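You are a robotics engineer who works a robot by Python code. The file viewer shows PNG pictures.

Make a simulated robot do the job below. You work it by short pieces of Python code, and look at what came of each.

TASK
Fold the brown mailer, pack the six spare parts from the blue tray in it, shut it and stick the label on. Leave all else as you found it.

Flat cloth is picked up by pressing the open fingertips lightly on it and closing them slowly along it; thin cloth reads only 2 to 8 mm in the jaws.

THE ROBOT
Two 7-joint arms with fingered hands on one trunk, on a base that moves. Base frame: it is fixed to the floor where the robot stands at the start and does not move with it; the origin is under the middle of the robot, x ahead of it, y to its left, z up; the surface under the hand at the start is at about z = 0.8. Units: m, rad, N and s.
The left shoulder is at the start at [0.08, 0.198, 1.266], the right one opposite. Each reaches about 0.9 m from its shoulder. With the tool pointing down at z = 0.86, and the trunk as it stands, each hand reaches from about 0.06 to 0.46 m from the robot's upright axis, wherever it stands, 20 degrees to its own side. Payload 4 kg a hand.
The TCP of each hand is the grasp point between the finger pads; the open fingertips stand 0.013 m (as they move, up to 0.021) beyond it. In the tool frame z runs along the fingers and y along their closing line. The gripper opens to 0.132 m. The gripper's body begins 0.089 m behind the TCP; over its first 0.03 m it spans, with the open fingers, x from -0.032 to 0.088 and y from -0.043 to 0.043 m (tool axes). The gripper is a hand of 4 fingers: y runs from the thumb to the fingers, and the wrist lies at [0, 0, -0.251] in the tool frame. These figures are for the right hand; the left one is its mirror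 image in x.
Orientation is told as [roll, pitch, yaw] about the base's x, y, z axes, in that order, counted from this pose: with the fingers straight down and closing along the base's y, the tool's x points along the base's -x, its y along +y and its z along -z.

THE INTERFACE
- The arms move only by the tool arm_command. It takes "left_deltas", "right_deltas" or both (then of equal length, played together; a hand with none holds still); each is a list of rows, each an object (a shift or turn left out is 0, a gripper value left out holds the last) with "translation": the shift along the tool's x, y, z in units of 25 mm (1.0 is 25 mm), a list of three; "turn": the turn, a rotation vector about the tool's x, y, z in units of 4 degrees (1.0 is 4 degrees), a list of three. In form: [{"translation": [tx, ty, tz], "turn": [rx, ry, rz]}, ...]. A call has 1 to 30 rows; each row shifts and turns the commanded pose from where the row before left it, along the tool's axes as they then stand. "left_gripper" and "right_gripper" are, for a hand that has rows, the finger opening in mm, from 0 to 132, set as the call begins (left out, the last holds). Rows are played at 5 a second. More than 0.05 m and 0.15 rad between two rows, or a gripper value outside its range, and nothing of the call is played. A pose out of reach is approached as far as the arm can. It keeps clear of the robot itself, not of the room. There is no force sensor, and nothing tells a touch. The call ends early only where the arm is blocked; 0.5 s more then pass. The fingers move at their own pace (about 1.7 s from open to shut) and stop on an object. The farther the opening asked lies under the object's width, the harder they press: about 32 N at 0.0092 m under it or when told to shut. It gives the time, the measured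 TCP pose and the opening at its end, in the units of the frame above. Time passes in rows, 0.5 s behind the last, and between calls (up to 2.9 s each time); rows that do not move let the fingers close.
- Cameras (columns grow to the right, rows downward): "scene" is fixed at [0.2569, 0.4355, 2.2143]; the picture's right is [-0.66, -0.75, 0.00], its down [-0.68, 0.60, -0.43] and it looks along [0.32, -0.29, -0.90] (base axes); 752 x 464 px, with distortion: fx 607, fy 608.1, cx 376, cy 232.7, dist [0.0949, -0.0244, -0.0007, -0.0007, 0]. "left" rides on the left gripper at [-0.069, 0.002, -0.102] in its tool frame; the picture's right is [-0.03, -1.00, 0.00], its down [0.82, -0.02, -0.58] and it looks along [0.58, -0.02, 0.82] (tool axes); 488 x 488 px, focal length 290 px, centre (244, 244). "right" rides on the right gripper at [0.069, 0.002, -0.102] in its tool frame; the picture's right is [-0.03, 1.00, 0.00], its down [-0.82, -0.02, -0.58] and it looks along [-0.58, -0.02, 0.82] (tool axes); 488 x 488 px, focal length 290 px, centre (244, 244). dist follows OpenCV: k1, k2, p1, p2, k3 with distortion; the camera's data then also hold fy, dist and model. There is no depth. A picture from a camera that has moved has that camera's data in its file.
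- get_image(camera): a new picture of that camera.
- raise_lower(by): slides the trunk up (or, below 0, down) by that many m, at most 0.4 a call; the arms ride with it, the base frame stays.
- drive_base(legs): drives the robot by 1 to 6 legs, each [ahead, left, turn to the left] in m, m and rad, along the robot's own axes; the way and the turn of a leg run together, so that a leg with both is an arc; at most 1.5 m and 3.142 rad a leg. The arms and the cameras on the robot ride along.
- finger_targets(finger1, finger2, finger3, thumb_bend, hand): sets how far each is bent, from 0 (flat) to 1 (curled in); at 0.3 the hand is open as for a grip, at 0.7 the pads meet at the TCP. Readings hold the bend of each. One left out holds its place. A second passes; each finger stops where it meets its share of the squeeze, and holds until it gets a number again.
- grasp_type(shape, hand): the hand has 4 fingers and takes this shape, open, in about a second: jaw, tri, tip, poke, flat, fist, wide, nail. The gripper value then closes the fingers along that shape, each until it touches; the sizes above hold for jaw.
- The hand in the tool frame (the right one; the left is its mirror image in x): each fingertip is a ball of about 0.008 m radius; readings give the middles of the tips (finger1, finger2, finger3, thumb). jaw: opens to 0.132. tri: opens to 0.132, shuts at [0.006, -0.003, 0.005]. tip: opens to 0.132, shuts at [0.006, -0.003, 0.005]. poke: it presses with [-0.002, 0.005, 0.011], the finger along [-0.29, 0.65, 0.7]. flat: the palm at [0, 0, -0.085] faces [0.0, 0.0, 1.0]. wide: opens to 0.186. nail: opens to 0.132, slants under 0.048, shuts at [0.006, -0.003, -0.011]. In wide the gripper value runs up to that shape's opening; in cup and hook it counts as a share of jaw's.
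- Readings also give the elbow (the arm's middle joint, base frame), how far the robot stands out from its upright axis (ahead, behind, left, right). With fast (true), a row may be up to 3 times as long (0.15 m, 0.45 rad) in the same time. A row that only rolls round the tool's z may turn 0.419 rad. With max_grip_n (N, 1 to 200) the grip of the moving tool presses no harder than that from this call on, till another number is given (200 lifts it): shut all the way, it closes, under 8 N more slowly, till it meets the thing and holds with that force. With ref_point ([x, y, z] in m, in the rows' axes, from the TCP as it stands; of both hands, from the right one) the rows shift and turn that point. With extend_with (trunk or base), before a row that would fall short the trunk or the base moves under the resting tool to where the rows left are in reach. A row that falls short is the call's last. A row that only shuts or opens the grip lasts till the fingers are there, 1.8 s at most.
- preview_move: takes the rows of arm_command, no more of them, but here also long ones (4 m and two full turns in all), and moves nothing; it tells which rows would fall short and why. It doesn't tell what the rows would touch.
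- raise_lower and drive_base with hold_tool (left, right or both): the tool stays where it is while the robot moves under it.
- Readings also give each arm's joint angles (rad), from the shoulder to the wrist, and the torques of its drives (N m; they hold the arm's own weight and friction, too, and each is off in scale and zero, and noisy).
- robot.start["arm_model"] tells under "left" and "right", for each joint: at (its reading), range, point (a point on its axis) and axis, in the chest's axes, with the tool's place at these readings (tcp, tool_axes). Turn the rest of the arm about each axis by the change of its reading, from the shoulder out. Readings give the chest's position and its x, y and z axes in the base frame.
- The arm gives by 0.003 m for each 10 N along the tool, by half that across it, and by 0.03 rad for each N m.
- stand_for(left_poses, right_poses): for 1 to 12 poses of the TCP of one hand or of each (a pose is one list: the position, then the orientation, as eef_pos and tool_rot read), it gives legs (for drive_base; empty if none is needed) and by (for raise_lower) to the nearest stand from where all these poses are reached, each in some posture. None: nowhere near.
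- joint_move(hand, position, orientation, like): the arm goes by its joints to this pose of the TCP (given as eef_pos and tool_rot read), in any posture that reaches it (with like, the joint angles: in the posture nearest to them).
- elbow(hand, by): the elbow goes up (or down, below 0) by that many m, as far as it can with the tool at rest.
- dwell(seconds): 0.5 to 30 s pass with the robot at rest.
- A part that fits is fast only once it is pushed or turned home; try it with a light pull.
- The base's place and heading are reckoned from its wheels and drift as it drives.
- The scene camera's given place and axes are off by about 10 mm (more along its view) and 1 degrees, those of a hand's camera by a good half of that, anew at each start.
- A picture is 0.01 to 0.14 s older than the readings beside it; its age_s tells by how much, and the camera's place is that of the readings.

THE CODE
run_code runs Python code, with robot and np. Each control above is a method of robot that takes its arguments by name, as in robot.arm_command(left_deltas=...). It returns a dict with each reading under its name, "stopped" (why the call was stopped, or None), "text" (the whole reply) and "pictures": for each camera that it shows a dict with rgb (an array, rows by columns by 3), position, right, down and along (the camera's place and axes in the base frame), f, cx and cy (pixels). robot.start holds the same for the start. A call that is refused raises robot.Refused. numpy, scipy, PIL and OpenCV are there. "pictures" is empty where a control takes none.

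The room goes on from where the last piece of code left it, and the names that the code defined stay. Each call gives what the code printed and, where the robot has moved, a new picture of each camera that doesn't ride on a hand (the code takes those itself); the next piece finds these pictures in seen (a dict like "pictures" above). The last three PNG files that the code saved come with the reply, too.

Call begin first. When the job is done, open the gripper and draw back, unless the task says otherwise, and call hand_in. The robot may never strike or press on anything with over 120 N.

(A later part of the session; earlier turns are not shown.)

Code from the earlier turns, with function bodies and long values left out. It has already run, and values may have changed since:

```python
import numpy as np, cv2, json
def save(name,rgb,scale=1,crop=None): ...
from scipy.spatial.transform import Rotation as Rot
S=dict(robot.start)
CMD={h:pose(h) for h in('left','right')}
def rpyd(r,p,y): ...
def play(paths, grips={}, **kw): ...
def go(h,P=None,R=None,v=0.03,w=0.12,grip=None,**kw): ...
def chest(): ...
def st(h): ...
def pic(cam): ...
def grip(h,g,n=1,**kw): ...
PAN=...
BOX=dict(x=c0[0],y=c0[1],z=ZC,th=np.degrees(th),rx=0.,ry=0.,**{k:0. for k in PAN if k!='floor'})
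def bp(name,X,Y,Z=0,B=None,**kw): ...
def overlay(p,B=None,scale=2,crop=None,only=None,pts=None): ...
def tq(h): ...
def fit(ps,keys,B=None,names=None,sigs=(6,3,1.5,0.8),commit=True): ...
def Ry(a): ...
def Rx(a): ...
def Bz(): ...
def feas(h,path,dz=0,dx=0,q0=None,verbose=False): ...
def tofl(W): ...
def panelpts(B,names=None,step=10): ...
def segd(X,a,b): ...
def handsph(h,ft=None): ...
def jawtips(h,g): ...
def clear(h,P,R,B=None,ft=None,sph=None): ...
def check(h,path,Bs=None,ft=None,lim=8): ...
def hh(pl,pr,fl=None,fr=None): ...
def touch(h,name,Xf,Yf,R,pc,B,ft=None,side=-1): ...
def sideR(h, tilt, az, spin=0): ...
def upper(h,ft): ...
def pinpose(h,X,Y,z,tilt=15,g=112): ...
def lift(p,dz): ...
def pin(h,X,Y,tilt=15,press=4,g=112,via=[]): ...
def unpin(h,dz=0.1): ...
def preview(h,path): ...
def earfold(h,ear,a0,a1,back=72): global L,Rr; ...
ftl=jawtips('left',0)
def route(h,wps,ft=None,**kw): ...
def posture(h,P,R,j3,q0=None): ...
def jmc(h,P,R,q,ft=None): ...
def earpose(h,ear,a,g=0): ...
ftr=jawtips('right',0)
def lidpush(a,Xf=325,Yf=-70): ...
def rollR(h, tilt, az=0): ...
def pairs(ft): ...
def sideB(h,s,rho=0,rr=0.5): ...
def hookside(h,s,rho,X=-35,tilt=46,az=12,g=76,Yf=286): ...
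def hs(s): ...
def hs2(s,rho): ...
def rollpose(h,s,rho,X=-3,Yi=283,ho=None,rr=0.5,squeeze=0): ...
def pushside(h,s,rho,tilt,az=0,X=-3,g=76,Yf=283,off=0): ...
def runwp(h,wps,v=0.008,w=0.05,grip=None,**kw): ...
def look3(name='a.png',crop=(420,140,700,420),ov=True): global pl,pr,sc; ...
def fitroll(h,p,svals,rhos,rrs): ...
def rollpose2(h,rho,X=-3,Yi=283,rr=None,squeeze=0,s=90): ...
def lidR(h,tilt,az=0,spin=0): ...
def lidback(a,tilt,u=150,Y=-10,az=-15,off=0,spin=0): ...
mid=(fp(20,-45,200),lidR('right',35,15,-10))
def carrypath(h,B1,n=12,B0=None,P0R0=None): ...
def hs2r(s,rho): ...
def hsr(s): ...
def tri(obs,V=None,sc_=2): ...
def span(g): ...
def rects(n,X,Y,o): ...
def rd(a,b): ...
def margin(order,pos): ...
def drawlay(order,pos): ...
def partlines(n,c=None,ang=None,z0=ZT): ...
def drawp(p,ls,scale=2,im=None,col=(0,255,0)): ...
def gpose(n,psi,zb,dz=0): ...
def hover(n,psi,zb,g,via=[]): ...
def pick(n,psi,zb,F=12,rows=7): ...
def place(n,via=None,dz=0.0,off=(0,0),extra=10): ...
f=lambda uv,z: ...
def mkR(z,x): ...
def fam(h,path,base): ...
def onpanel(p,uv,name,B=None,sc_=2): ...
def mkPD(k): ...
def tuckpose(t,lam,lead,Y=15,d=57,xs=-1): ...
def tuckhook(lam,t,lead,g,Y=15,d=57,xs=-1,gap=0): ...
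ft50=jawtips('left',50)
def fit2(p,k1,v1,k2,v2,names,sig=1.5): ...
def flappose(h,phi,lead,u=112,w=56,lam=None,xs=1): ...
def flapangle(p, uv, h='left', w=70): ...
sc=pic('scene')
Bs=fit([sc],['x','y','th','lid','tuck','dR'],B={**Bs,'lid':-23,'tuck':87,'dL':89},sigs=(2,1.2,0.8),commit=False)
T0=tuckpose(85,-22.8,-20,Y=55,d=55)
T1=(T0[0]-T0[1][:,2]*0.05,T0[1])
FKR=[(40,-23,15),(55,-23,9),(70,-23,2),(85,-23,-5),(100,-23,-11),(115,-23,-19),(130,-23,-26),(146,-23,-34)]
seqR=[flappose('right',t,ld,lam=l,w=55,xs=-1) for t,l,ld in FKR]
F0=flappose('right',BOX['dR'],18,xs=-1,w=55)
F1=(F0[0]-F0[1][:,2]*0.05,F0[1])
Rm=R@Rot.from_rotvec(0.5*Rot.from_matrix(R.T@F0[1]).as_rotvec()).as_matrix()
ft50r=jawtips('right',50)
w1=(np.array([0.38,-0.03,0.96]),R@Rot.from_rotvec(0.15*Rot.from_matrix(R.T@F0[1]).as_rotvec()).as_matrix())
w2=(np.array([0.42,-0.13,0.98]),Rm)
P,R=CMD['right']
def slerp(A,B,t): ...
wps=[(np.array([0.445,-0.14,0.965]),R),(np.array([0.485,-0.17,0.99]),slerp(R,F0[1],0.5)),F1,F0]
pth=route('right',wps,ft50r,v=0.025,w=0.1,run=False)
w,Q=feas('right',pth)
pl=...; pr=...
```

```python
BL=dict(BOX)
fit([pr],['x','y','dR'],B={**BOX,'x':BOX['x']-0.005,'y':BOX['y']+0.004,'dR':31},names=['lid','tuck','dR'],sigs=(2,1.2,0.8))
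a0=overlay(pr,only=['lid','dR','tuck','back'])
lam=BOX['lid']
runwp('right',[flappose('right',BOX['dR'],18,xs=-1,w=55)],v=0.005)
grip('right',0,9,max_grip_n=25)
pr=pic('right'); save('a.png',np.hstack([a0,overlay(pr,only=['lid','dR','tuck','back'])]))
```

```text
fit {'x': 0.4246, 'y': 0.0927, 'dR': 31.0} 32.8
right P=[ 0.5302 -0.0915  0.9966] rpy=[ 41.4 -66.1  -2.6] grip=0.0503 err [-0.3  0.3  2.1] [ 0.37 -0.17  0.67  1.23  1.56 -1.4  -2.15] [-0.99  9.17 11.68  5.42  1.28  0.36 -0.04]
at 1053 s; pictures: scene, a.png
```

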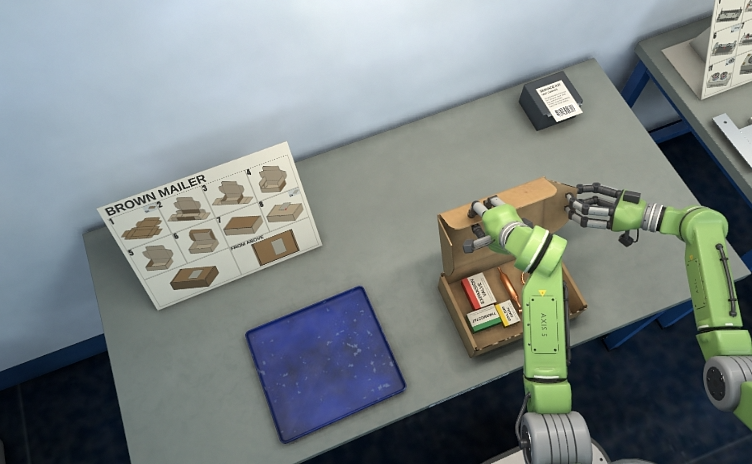

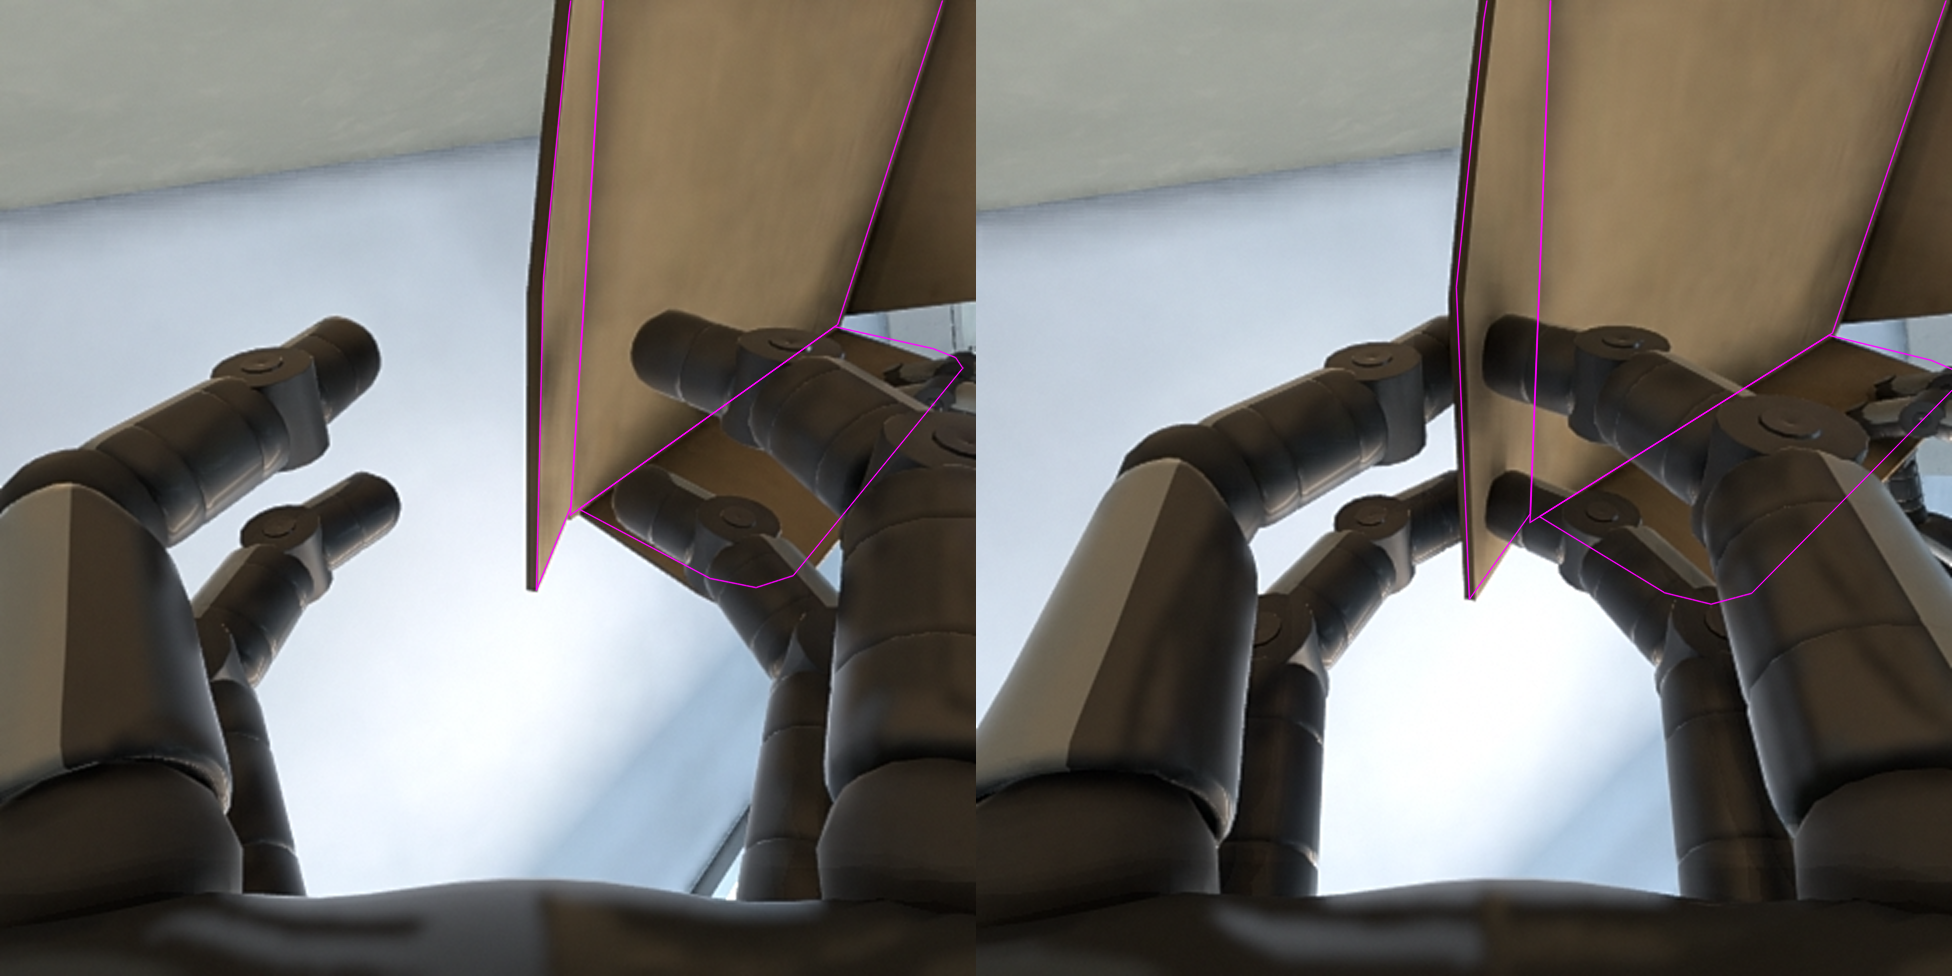

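```python
print(BOX)
print(st('right')); print(st('left'))
```

```text
{'x': 0.42462012358243545, 'y': 0.09271108573403108, 'z': 0.802, 'th': -2.0866726967021827, 'rx': 0.0, 'ry': 0.0, 'front': 88, 'back': 88, 'eFL': 90, 'eFR': 90, 'eBL': 90, 'eBR': 90, 'lid': -21.82201502852933, 'dL': 89, 'dR': 30.953822181954195, 'tuck': 89.5598024335138, 'sL': 90, 'rL': 90.0, 'iL': 90.0, 'sR': 90, 'rR': 90.0, 'iR': 90.0}
right P=[ 0.532  -0.0911  0.9951] rpy=[ 41.7 -66.   -2.3] grip=0.0008
left P=[0.5488 0.1366 1.0732] rpy=[-44.3   0.3  88. ] grip=0.0000
at 1053 s; pictures: none, as the robot has not moved
```

```python
r=runwp('right',[flappose('right',t,ld,lam=BOX['lid'],w=55,xs=-1) for t,ld in [(40,15),(55,9),(70,2),(85,-5)]],v=0.005,w=0.05)
BOX['dR']=85
look3()
```

```text
right P=[ 0.5067 -0.0499  1.0047] rpy=[  9.9 -66.4  -2.2] grip=0.0015 err [ 0.8 -2.6 -1.4] [-0.09 -0.58  0.85  1.55  0.29 -0.77 -1.4 ] [-2.79  5.07 11.76  7.45  0.8   1.07  0.08]
at 1056 s; pictures: scene, a.png, s.png
```

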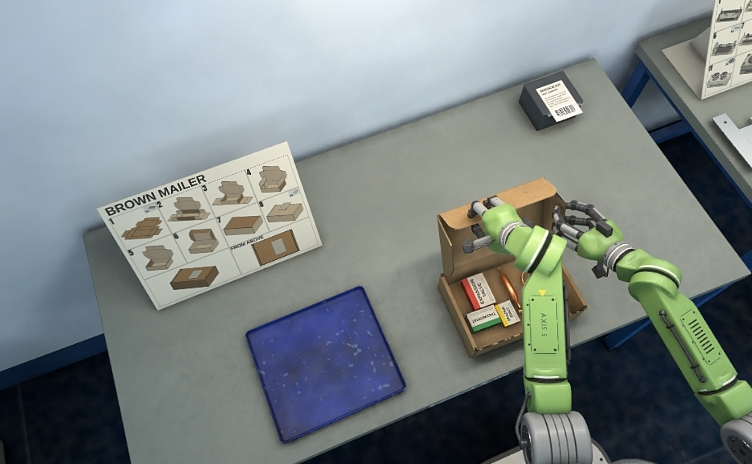

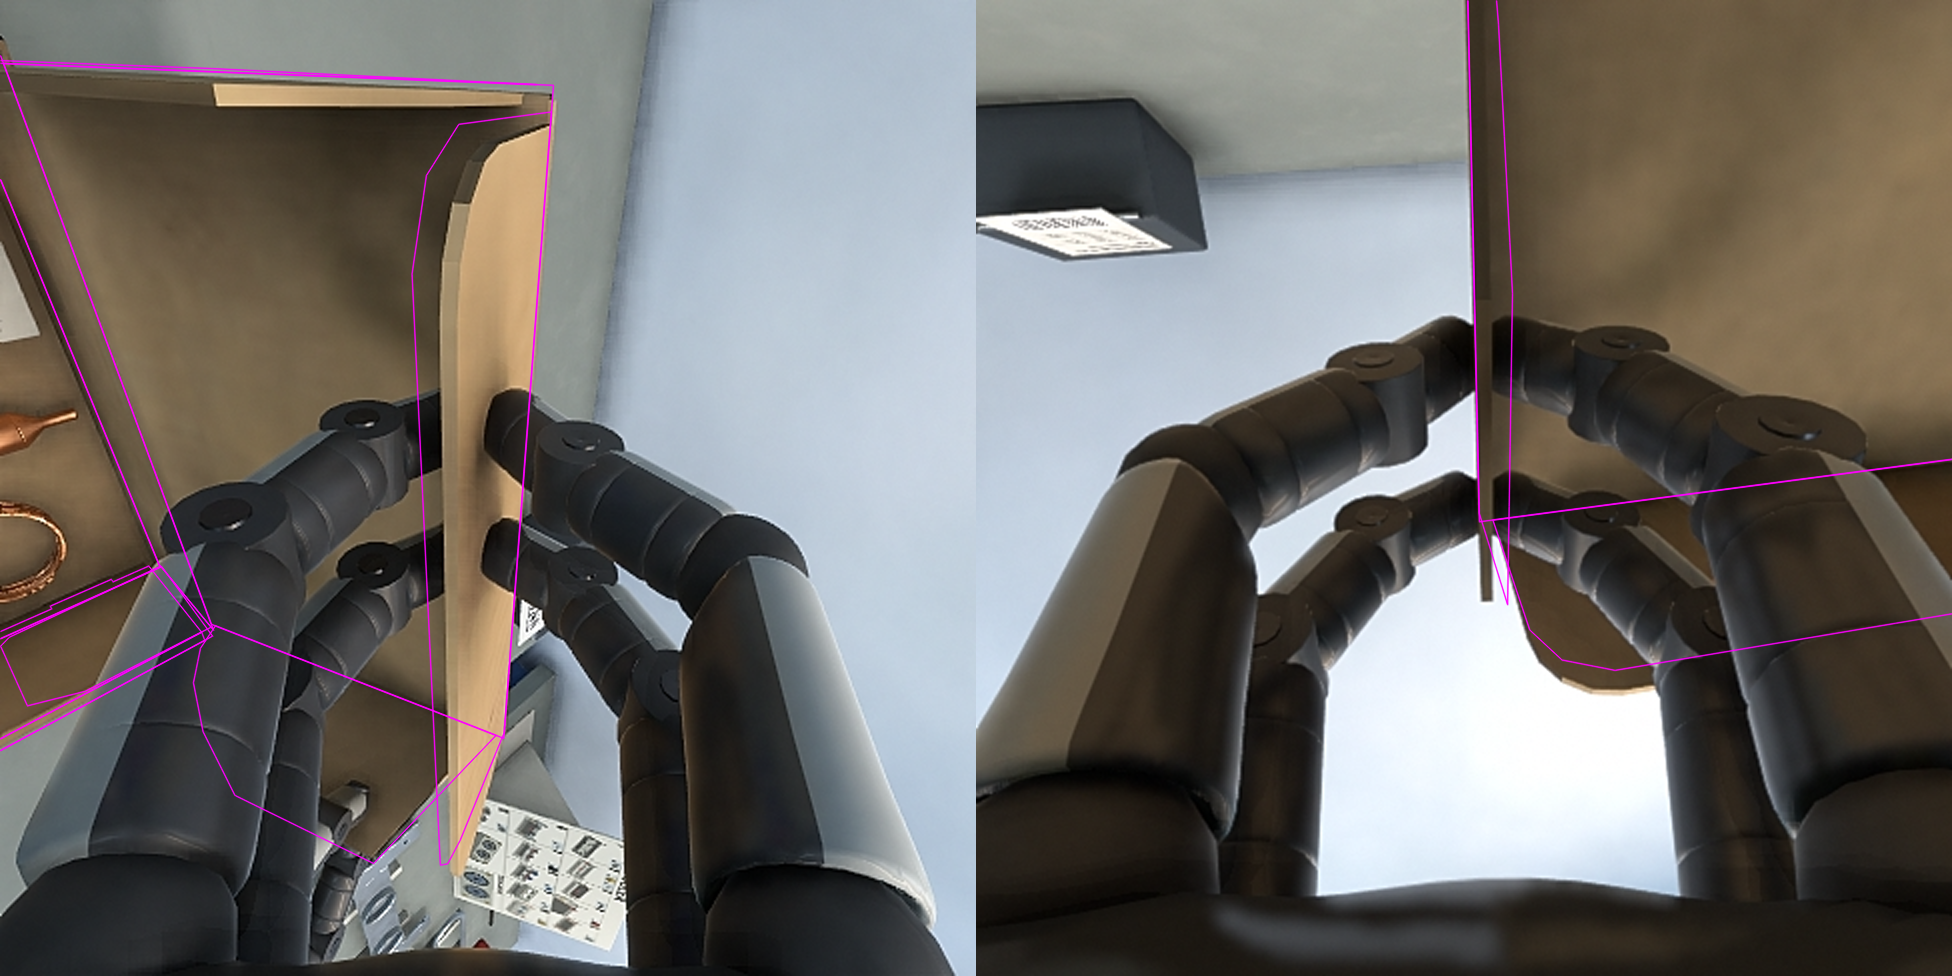

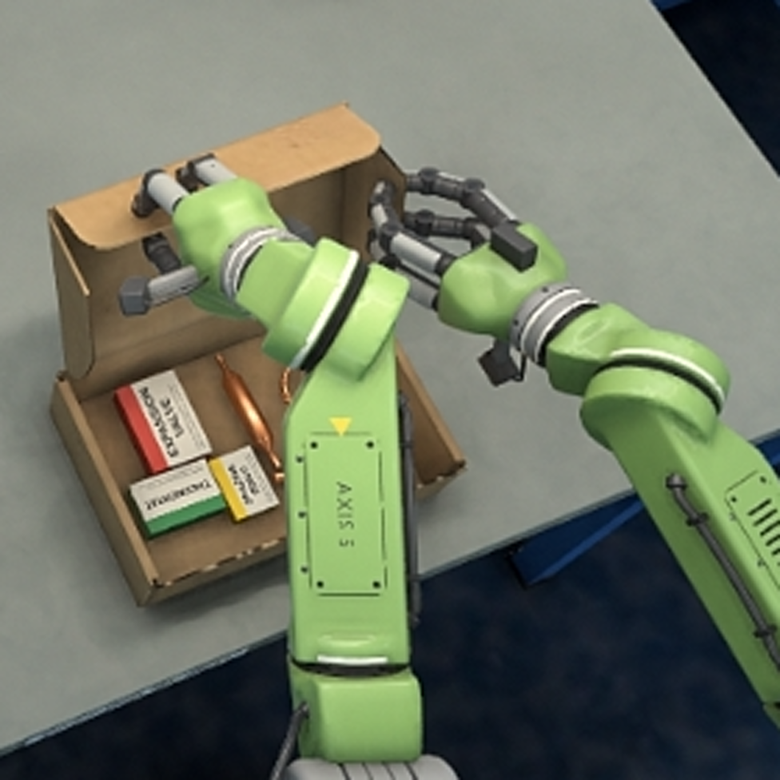

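```python
r=runwp('right',[flappose('right',t,ld,lam=BOX['lid'],w=55,xs=-1) for t,ld in [(100,-11),(115,-19),(130,-26),(144,-33)]],v=0.005,w=0.05)
BOX['dR']=135
look3()
B=fit([pr],['x','y','th','lid','dR'],commit=False)
```

```text
right P=[0.5277 0.0035 0.9994] rpy=[-22.7 -66.1  -1.3] grip=0.0019 err [ 0.4 -0.5  1.9] [-0.58 -0.18  0.73  1.24 -0.65 -1.38 -0.21] [-4.78  9.62 11.4   5.07  1.    1.85  0.16]
fit {'x': 0.4095, 'y': 0.085, 'th': 4.0, 'lid': -22.9, 'dR': 136.5} 28.1
at 1059 s; pictures: scene, a.png, s.png
```

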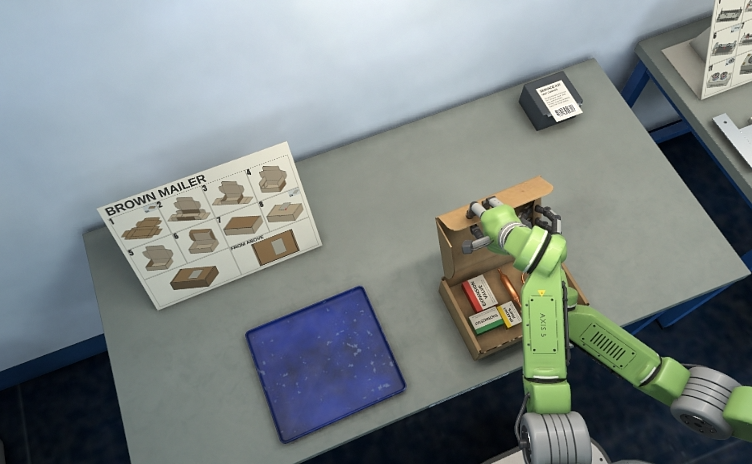

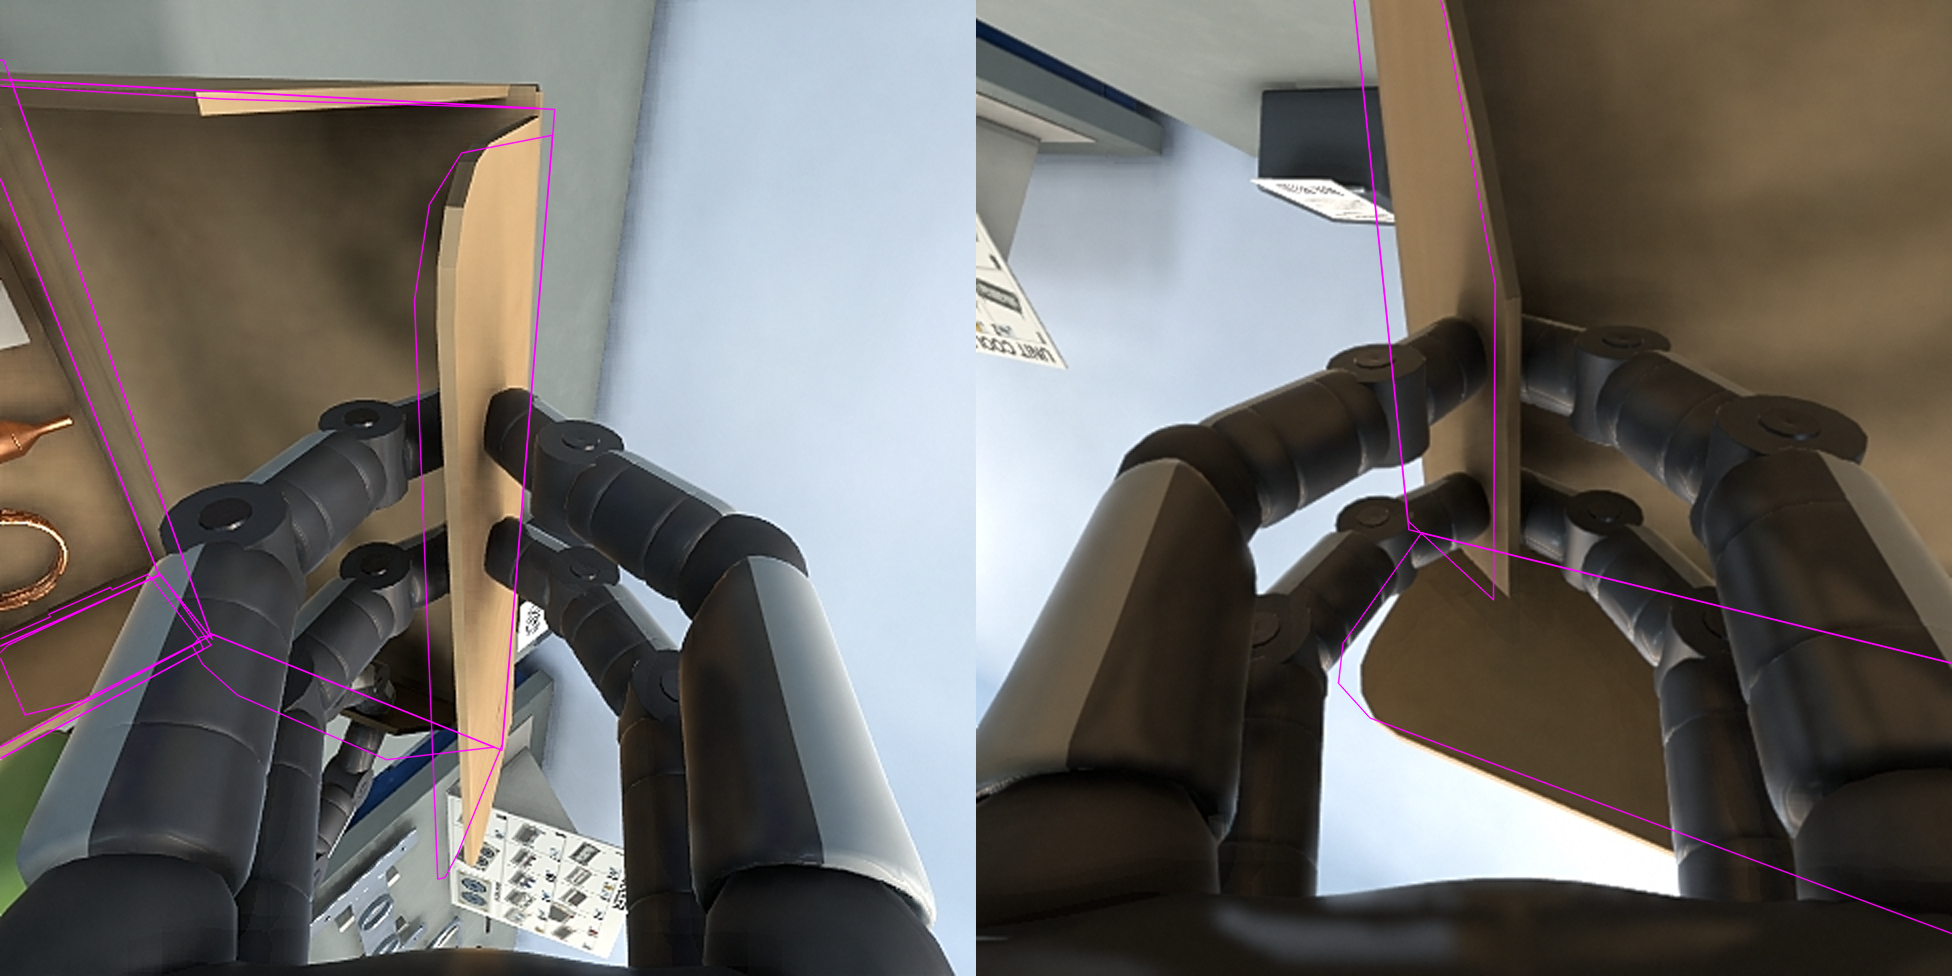

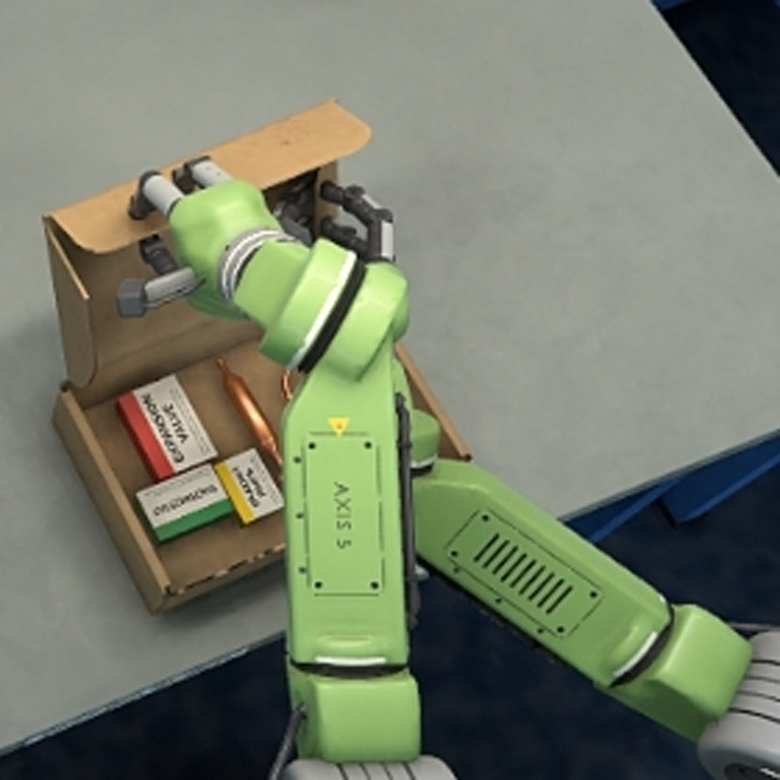

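```python
r=runwp('right',[flappose('right',t,ld,lam=BOX['lid'],w=55,xs=-1) for t,ld in [(130,-26),(115,-19),(100,-10),(94,-4)]],v=0.005,w=0.05)
grip('right',50,5)
BOX['dR']=90
look3()
B=fit([pr],['x','y','th','lid','dR'],commit=False)
B2=fit([pl],['x','y','th','lid','dR','dL','tuck'],commit=False)
B3=fit([sc],['x','y','th','lid'],B={**Bs,'dR':90},commit=False)
print(Bs['x'],Bs['y'],Bs['th'],Bs['lid'])
```

```text
right P=[ 0.5069 -0.0376  1.0067] rpy=[ -0.2 -66.1  -1.9] grip=0.0017 err [1.  0.4 0.5] [-0.27 -0.55  0.85  1.53 -0.2  -0.87 -0.9 ] [-0.49  4.42 11.53  6.49 -0.12  0.47 -0.05]
fit {'x': 0.4934, 'y': 0.0806, 'th': 1.0, 'lid': -17.3, 'dR': 93.7} 12.7
fit {'x': 0.4214, 'y': 0.0883, 'th': -1.5, 'lid': -23.1, 'dR': 99.3, 'dL': 91.2, 'tuck': 84.9} 68.2
fit {'x': 0.418, 'y': 0.0871, 'th': -1.3, 'lid': -25.5} 56.3
0.42261435102959927 0.08609905781294498 -0.7804705734695729 -23.100673057460362
at 1064 s; pictures: scene, a.png, s.png
```

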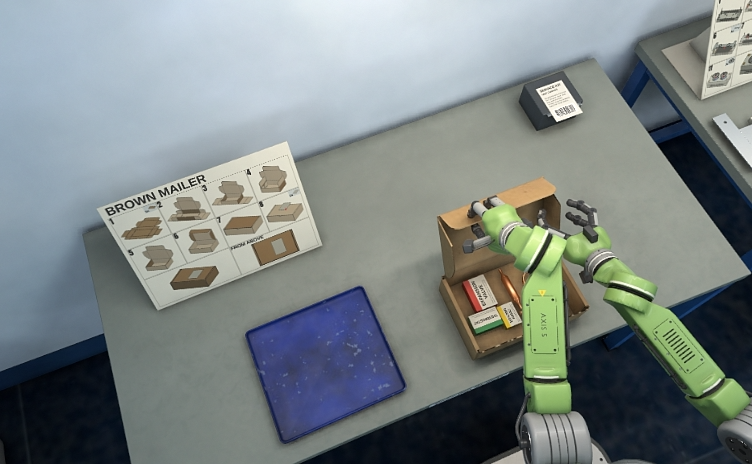

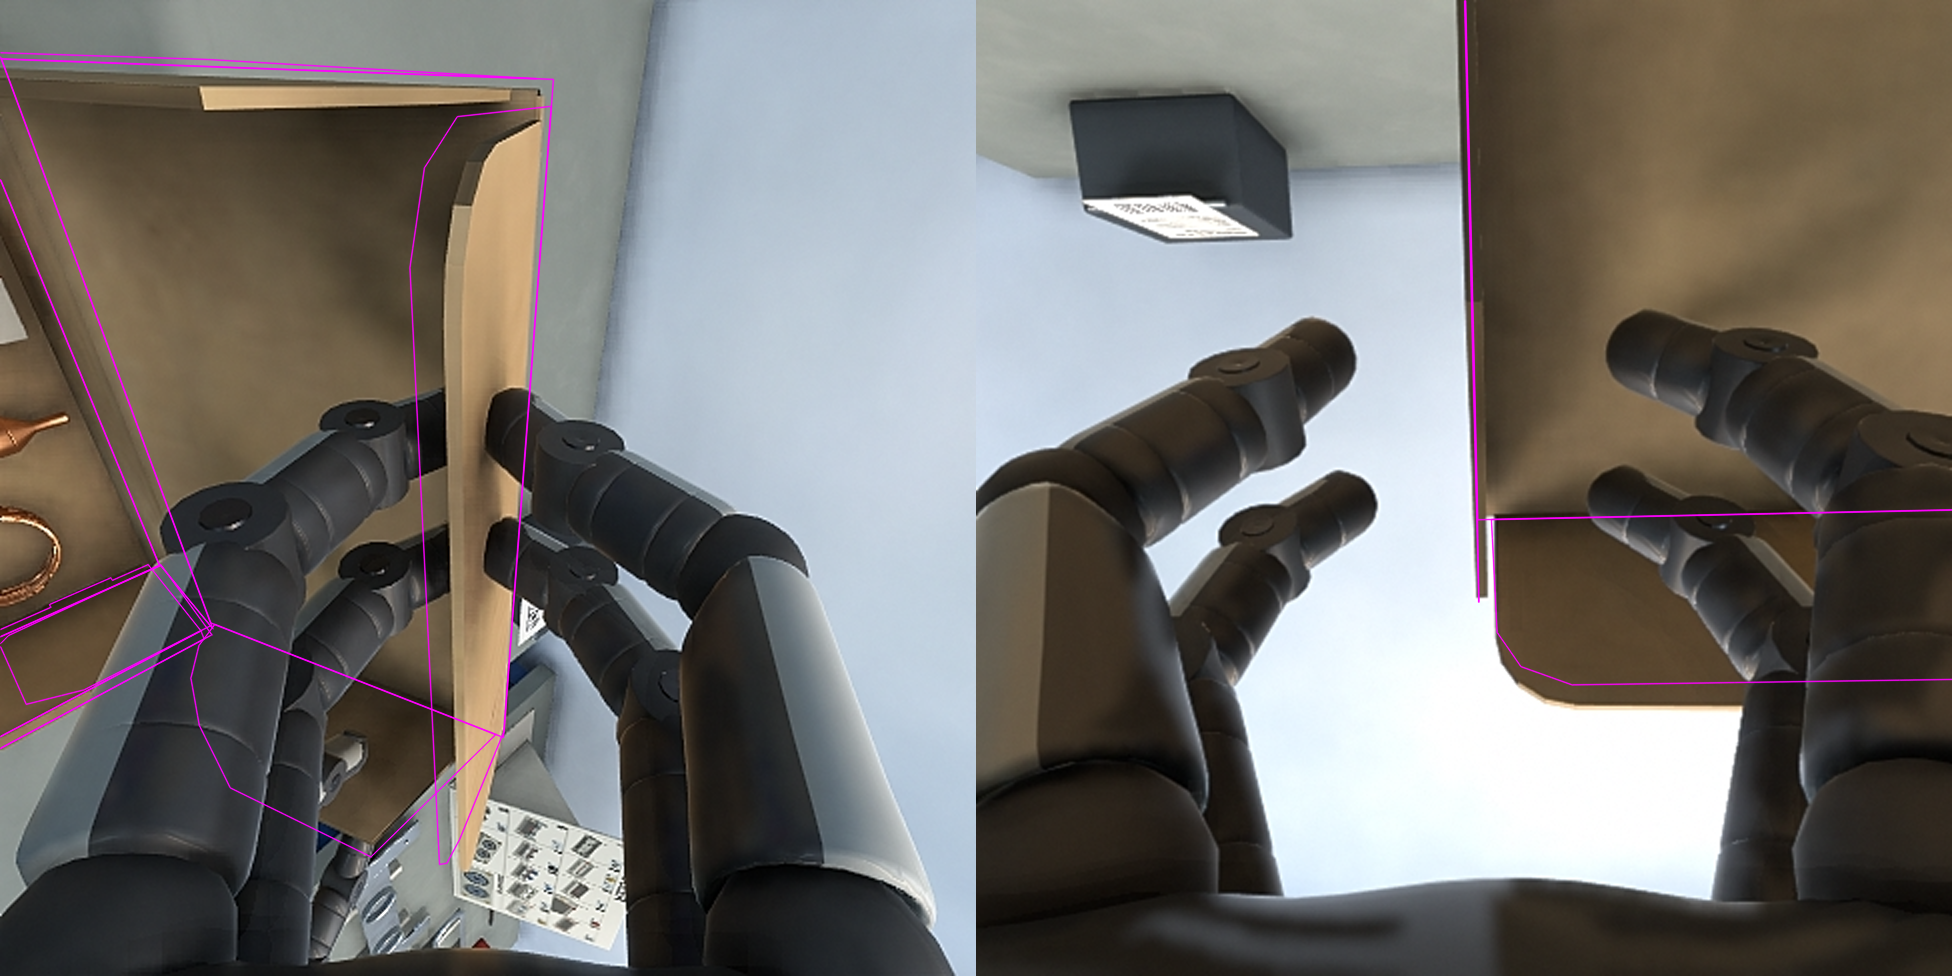

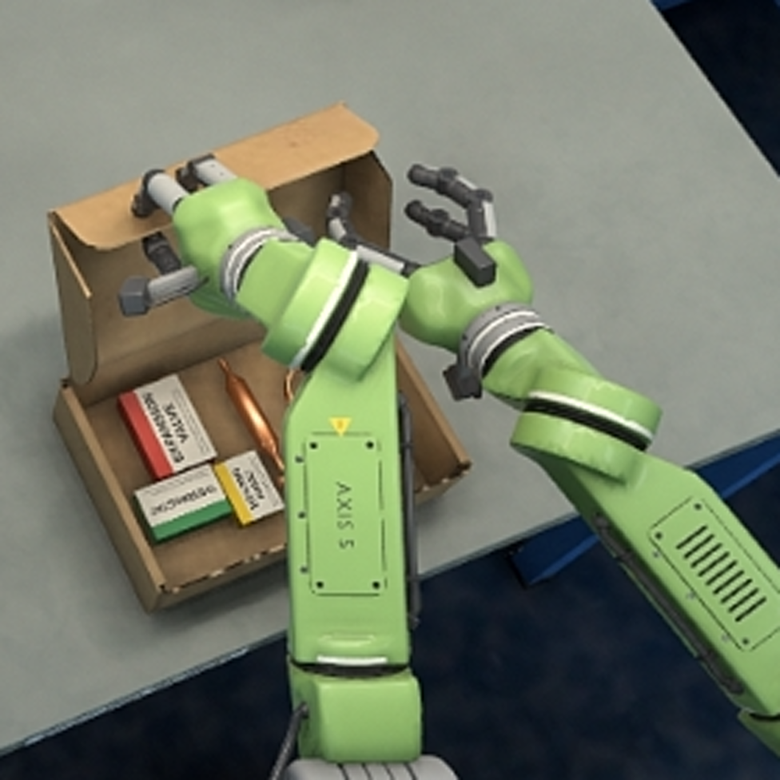

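```python
print(PAN['dL'][3]); print(PAN['tuck'][3]); print(PAN['lid'])
P,R=CMD['right']
go('right',P-R[:,2]*0.06+[0,-0.01,0],R,v=0.015)
print(chest())
```

```text
[(173, 130), (176, 145), (188, 163), (212, 182), (247, 200), (319, 200), (346, 130)]
[(350, -125), (402, -125), (414, -119), (420, -106), (420, 106), (414, 119), (402, 125), (350, 125)]
('back', (170, 0), (0, -1), [(170, -130), (350, -130), (350, 130), (170, 130)])
right P=[ 0.4525 -0.0456  1.0295] rpy=[ -0.4 -66.2  -2.1] grip=0.0494 err [ 1.4  0.4 -1. ]
(array([-0.09  ,  0.0897,  1.356 ]), array([[ 1.    ,  0.0068,  0.0013],
       [-0.0068,  1.    ,  0.    ],
       [-0.0013,  0.    ,  1.    ]]))
at 1066 s; pictures: scene
```

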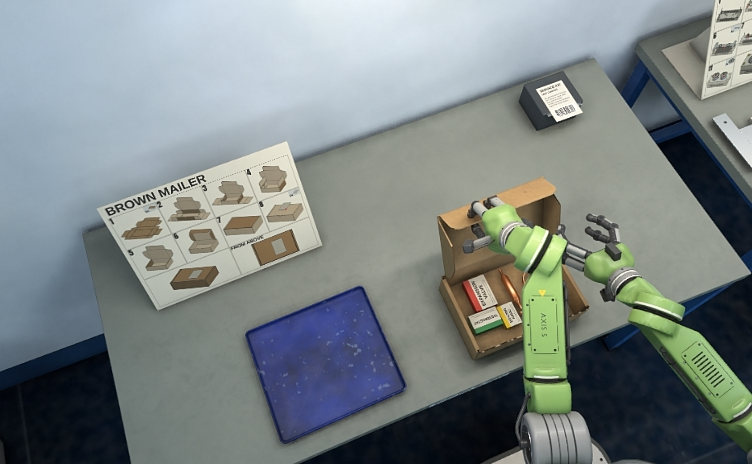

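```python
BOX.update(x=0.4205,y=0.091,th=-1.8,lid=-23.2,dR=90,tuck=86)
print(CMD['left'][0], tuckpose(85,-23.2,-19,Y=55,d=54)[0])
def frontpinch(Y,tx,ty,z=64):
    R=Bz()@Ry(-ty)@Rx(tx)@rpyd(0,0,-90)
    W=bp('front',-92-z,Y,-1.5)
    return W-R@[0,0,0.004],R
P,R=frontpinch(-85,25,20); print(P,R.round(2))
LA=[tuckpose(t,l,ld,Y=55,d=54) for l,t,ld in [(-23,85,-19),(-10,84,-23),(5,82,-28),(20,80,-32),(35,78,-35),(45,78,-35)]]
for p in LA: print(p[0].round(3),p[1][:,2].round(2),hh(p,(P,R),ftl,ftr))
print(feas('left',LA))
print(feas('right',[(P,R)]))
for l in (-23,10,25,35,45): print(l,{k:v for k,v in clear('right',P,R,{**BOX,'lid':l,'tuck':80},ftr).items() if v[0]<30})
```

```text
[0.5454 0.1374 1.0711] [0.545  0.1421 1.0743]
[0.3209 0.0074 0.8693] [[-0.12  0.94  0.32]
 [ 0.91 -0.03  0.41]
 [ 0.4   0.34 -0.85]]
[0.544 0.142 1.074] [ 0.66 -0.02 -0.75] (213, 'body', 'cam')
[0.5   0.144 1.077] [ 0.75 -0.02 -0.66] (173, 'body', 'cam')
[0.45  0.145 1.068] [ 0.84 -0.03 -0.54] (130, 'body', 'cam')
[0.404 0.147 1.047] [ 0.91 -0.03 -0.41] (92, 'body', 'cam')
[0.364 0.148 1.014] [ 0.97 -0.03 -0.24] (66, 'block', 'cam')
[0.343 0.148 0.985] [ 1.   -0.03 -0.07] (63, 'block', 'cam')
(np.float64(8.528850698378463e-05), array([[-0.3388, -0.2547,  1.4164,  0.8717,  0.2698, -1.6104, -2.3749],
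       [-0.3993, -0.574 ,  1.4595,  1.1506,  0.1235, -1.461 , -2.3668],
       [-0.4905, -0.8571,  1.3953,  1.4282, -0.0953, -1.2584, -2.3008],
       [-0.6189, -1.018 ,  1.2081,  1.6256, -0.4475, -1.0318, -2.086 ],
       [-0.7823, -1.0082,  0.9252,  1.7014, -0.9294, -0.9402, -1.6364],
       [-0.8966, -0.8895,  0.6778,  1.651 , -1.3179, -1.0155, -1.1881]]))
(np.float64(0.00013525401922171224), array([[-0.0497, -0.8574,  1.0864,  1.4336,  0.8849, -1.557 ,  0.4173]]))
-23 {'front': (-5, 'tip2'), 'eFR': (16, 'mid1'), 'sR': (17, 'mid1'), 'rR': (9, 'mid1'), 'iR': (8, 'mid1')}
10 {'front': (-5, 'tip2'), 'eFR': (16, 'mid1'), 'sR': (17, 'mid1'), 'rR': (9, 'mid1'), 'iR': (8, 'mid1')}
25 {'front': (-5, 'tip2'), 'eFR': (16, 'mid1'), 'sR': (17, 'mid1'), 'rR': (9, 'mid1'), 'iR': (8, 'mid1')}
35 {'front': (-5, 'tip2'), 'eFR': (16, 'mid1'), 'sR': (17, 'mid1'), 'rR': (9, 'mid1'), 'iR': (8, 'mid1')}
45 {'front': (-5, 'tip2'), 'eFR': (16, 'mid1'), 'dR': (19, 'prox1'), 'tuck': (1, 'body'), 'sR': (17, 'mid1'), 'rR': (9, 'mid1'), 'iR': (8, 'mid1')}
at 1066 s; pictures: none, as the robot has not moved
```

```python
P,R=frontpinch(-80,25,12)
ft40r=jawtips('right',40)
pre=(P-R[:,2]*0.05,R)
mid=(np.array([0.36,-0.07,1.0]),slerp(CMD['right'],pre,0.4)[1])
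print(feas('right',[mid,pre,(P,R)]))
ok=route('right',[mid,pre],ft50r,grip=40)
look3()
```

```text
Traceback (most recent call last):
  File "code197", line 4, in <module>
    mid=(np.array([0.36,-0.07,1.0]),slerp(CMD['right'],pre,0.4)[1])
                                    ~~~~~^^^^^^^^^^^^^^^^^^^^^^
  File "code189", line 2, in slerp
    def slerp(A,B,t): return A@Rot.from_rotvec(t*Rot.from_matrix(A.T@B).as_rotvec()).as_matrix()
                                                                 ^^^
AttributeError: 'tuple' object has no attribute 'T'
at 1066 s; pictures: none, as the robot has not moved
```

```python
mid=(np.array([0.36,-0.07,1.0]),slerp(CMD['right'][1],pre[1],0.4))
print(feas('right',[mid,pre,(P,R)]))
ok=route('right',[mid,pre],ft50r,grip=40)
look3()
```

```text
(np.float64(0.00019873032923044755), array([[-0.2294, -0.9694,  1.1257,  1.8312,  0.2688, -1.5607, -0.1968],
       [ 0.015 , -0.9243,  1.3467,  1.3299,  1.0309, -1.8699,  0.5931],
       [-0.0591, -0.8161,  1.2265,  1.2465,  0.9456, -1.7108,  0.5469]]))
  clearance right 17 {}
right P=[ 0.312  -0.0081  0.9132] rpy=[ 12.9  24.3 -86.6] grip=0.0394 err [ 0.6  0.4 -0.6] [ 0.01 -0.91  1.32  1.36  1.03 -1.89  0.63]
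at 1070 s; pictures: scene, a.png, s.png
```

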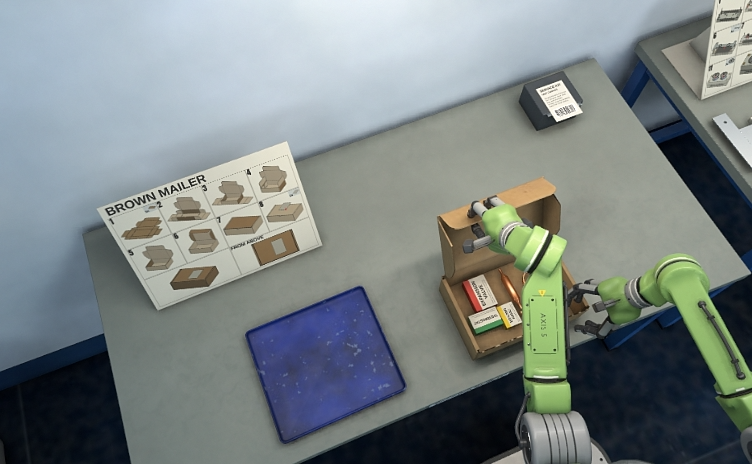

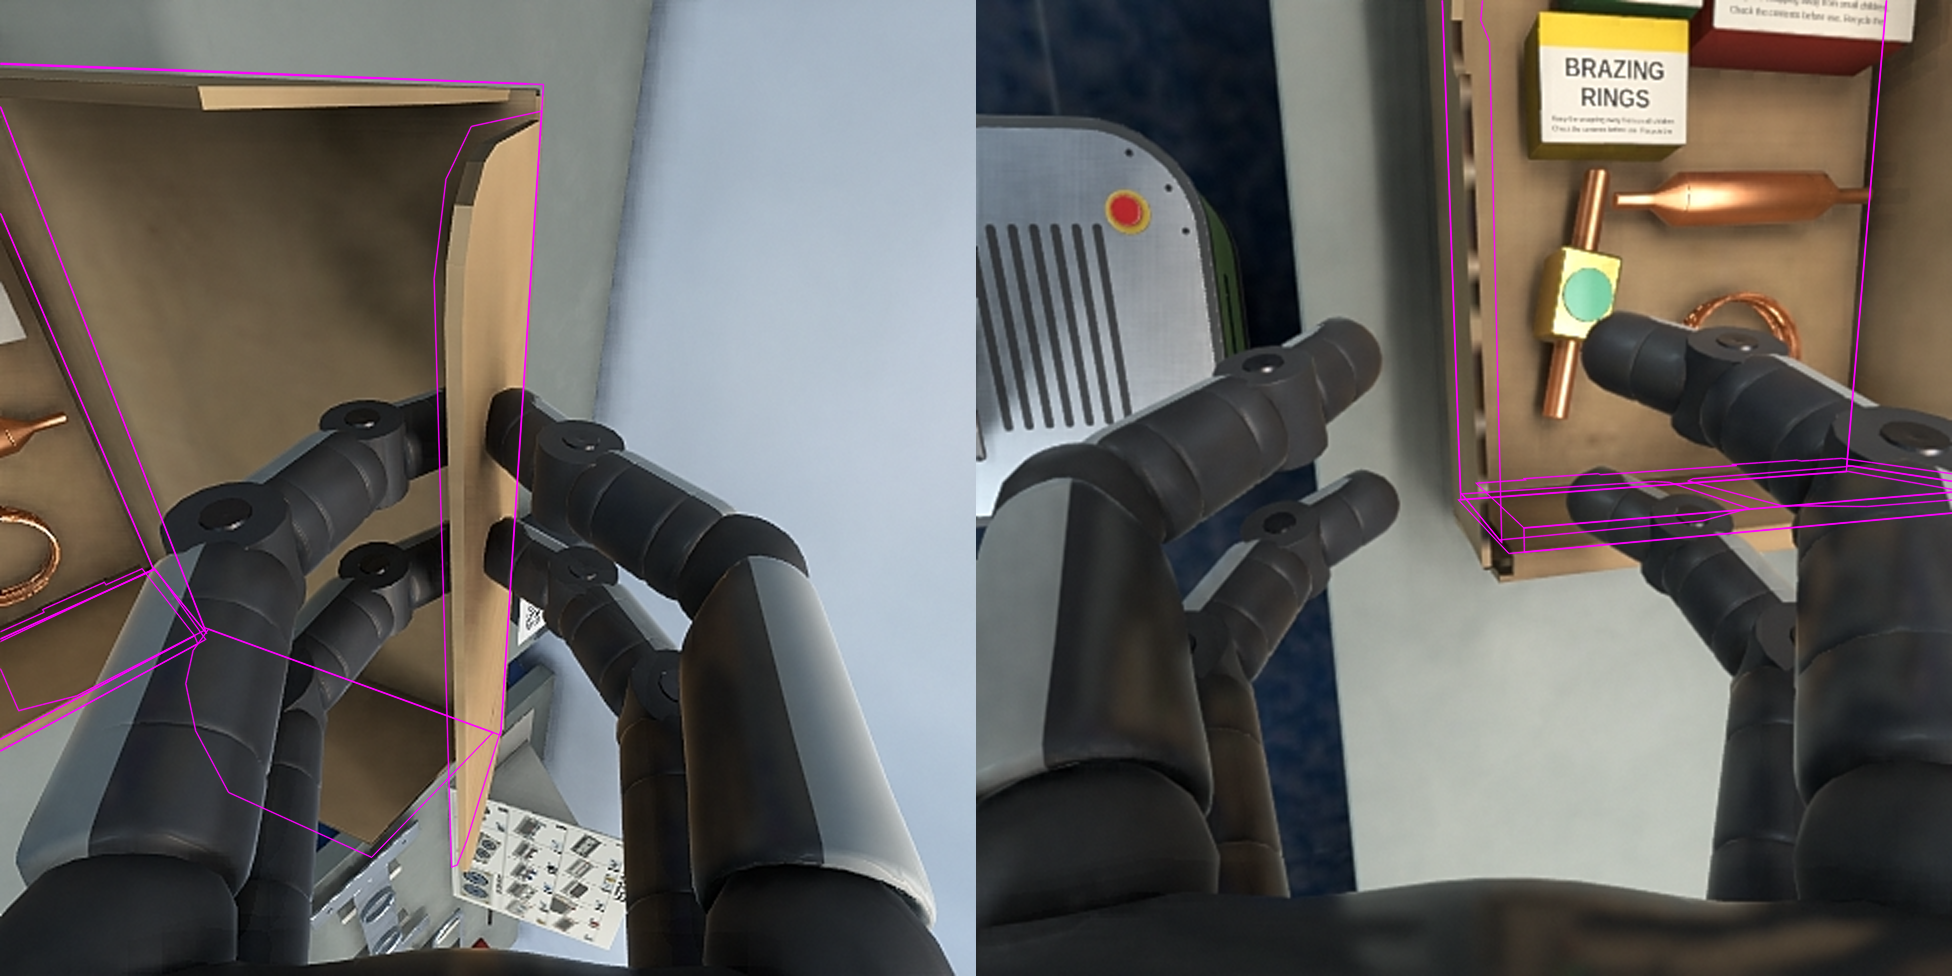

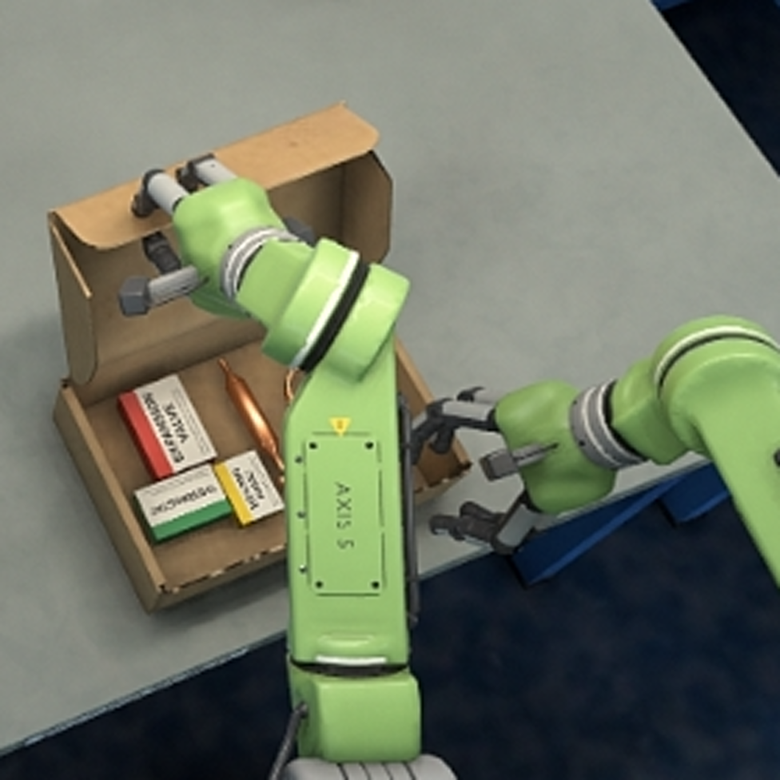

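```python
BR=fit([pr],['x','y','th','front'],B={**BOX,'x':BOX['x']-0.003,'y':BOX['y']-0.006},commit=False)
save('a.png',np.hstack([overlay(pr,BR,scale=3,crop=(200,0,488,320)),cv2.resize(pr['rgb'][0:320,200:488],None,fx=3,fy=3,interpolation=cv2.INTER_CUBIC)]))
```

```text
fit {'x': 0.4252, 'y': 0.0851, 'th': -0.8, 'front': 89.8} 25.5
at 1070 s; pictures: a.png
```

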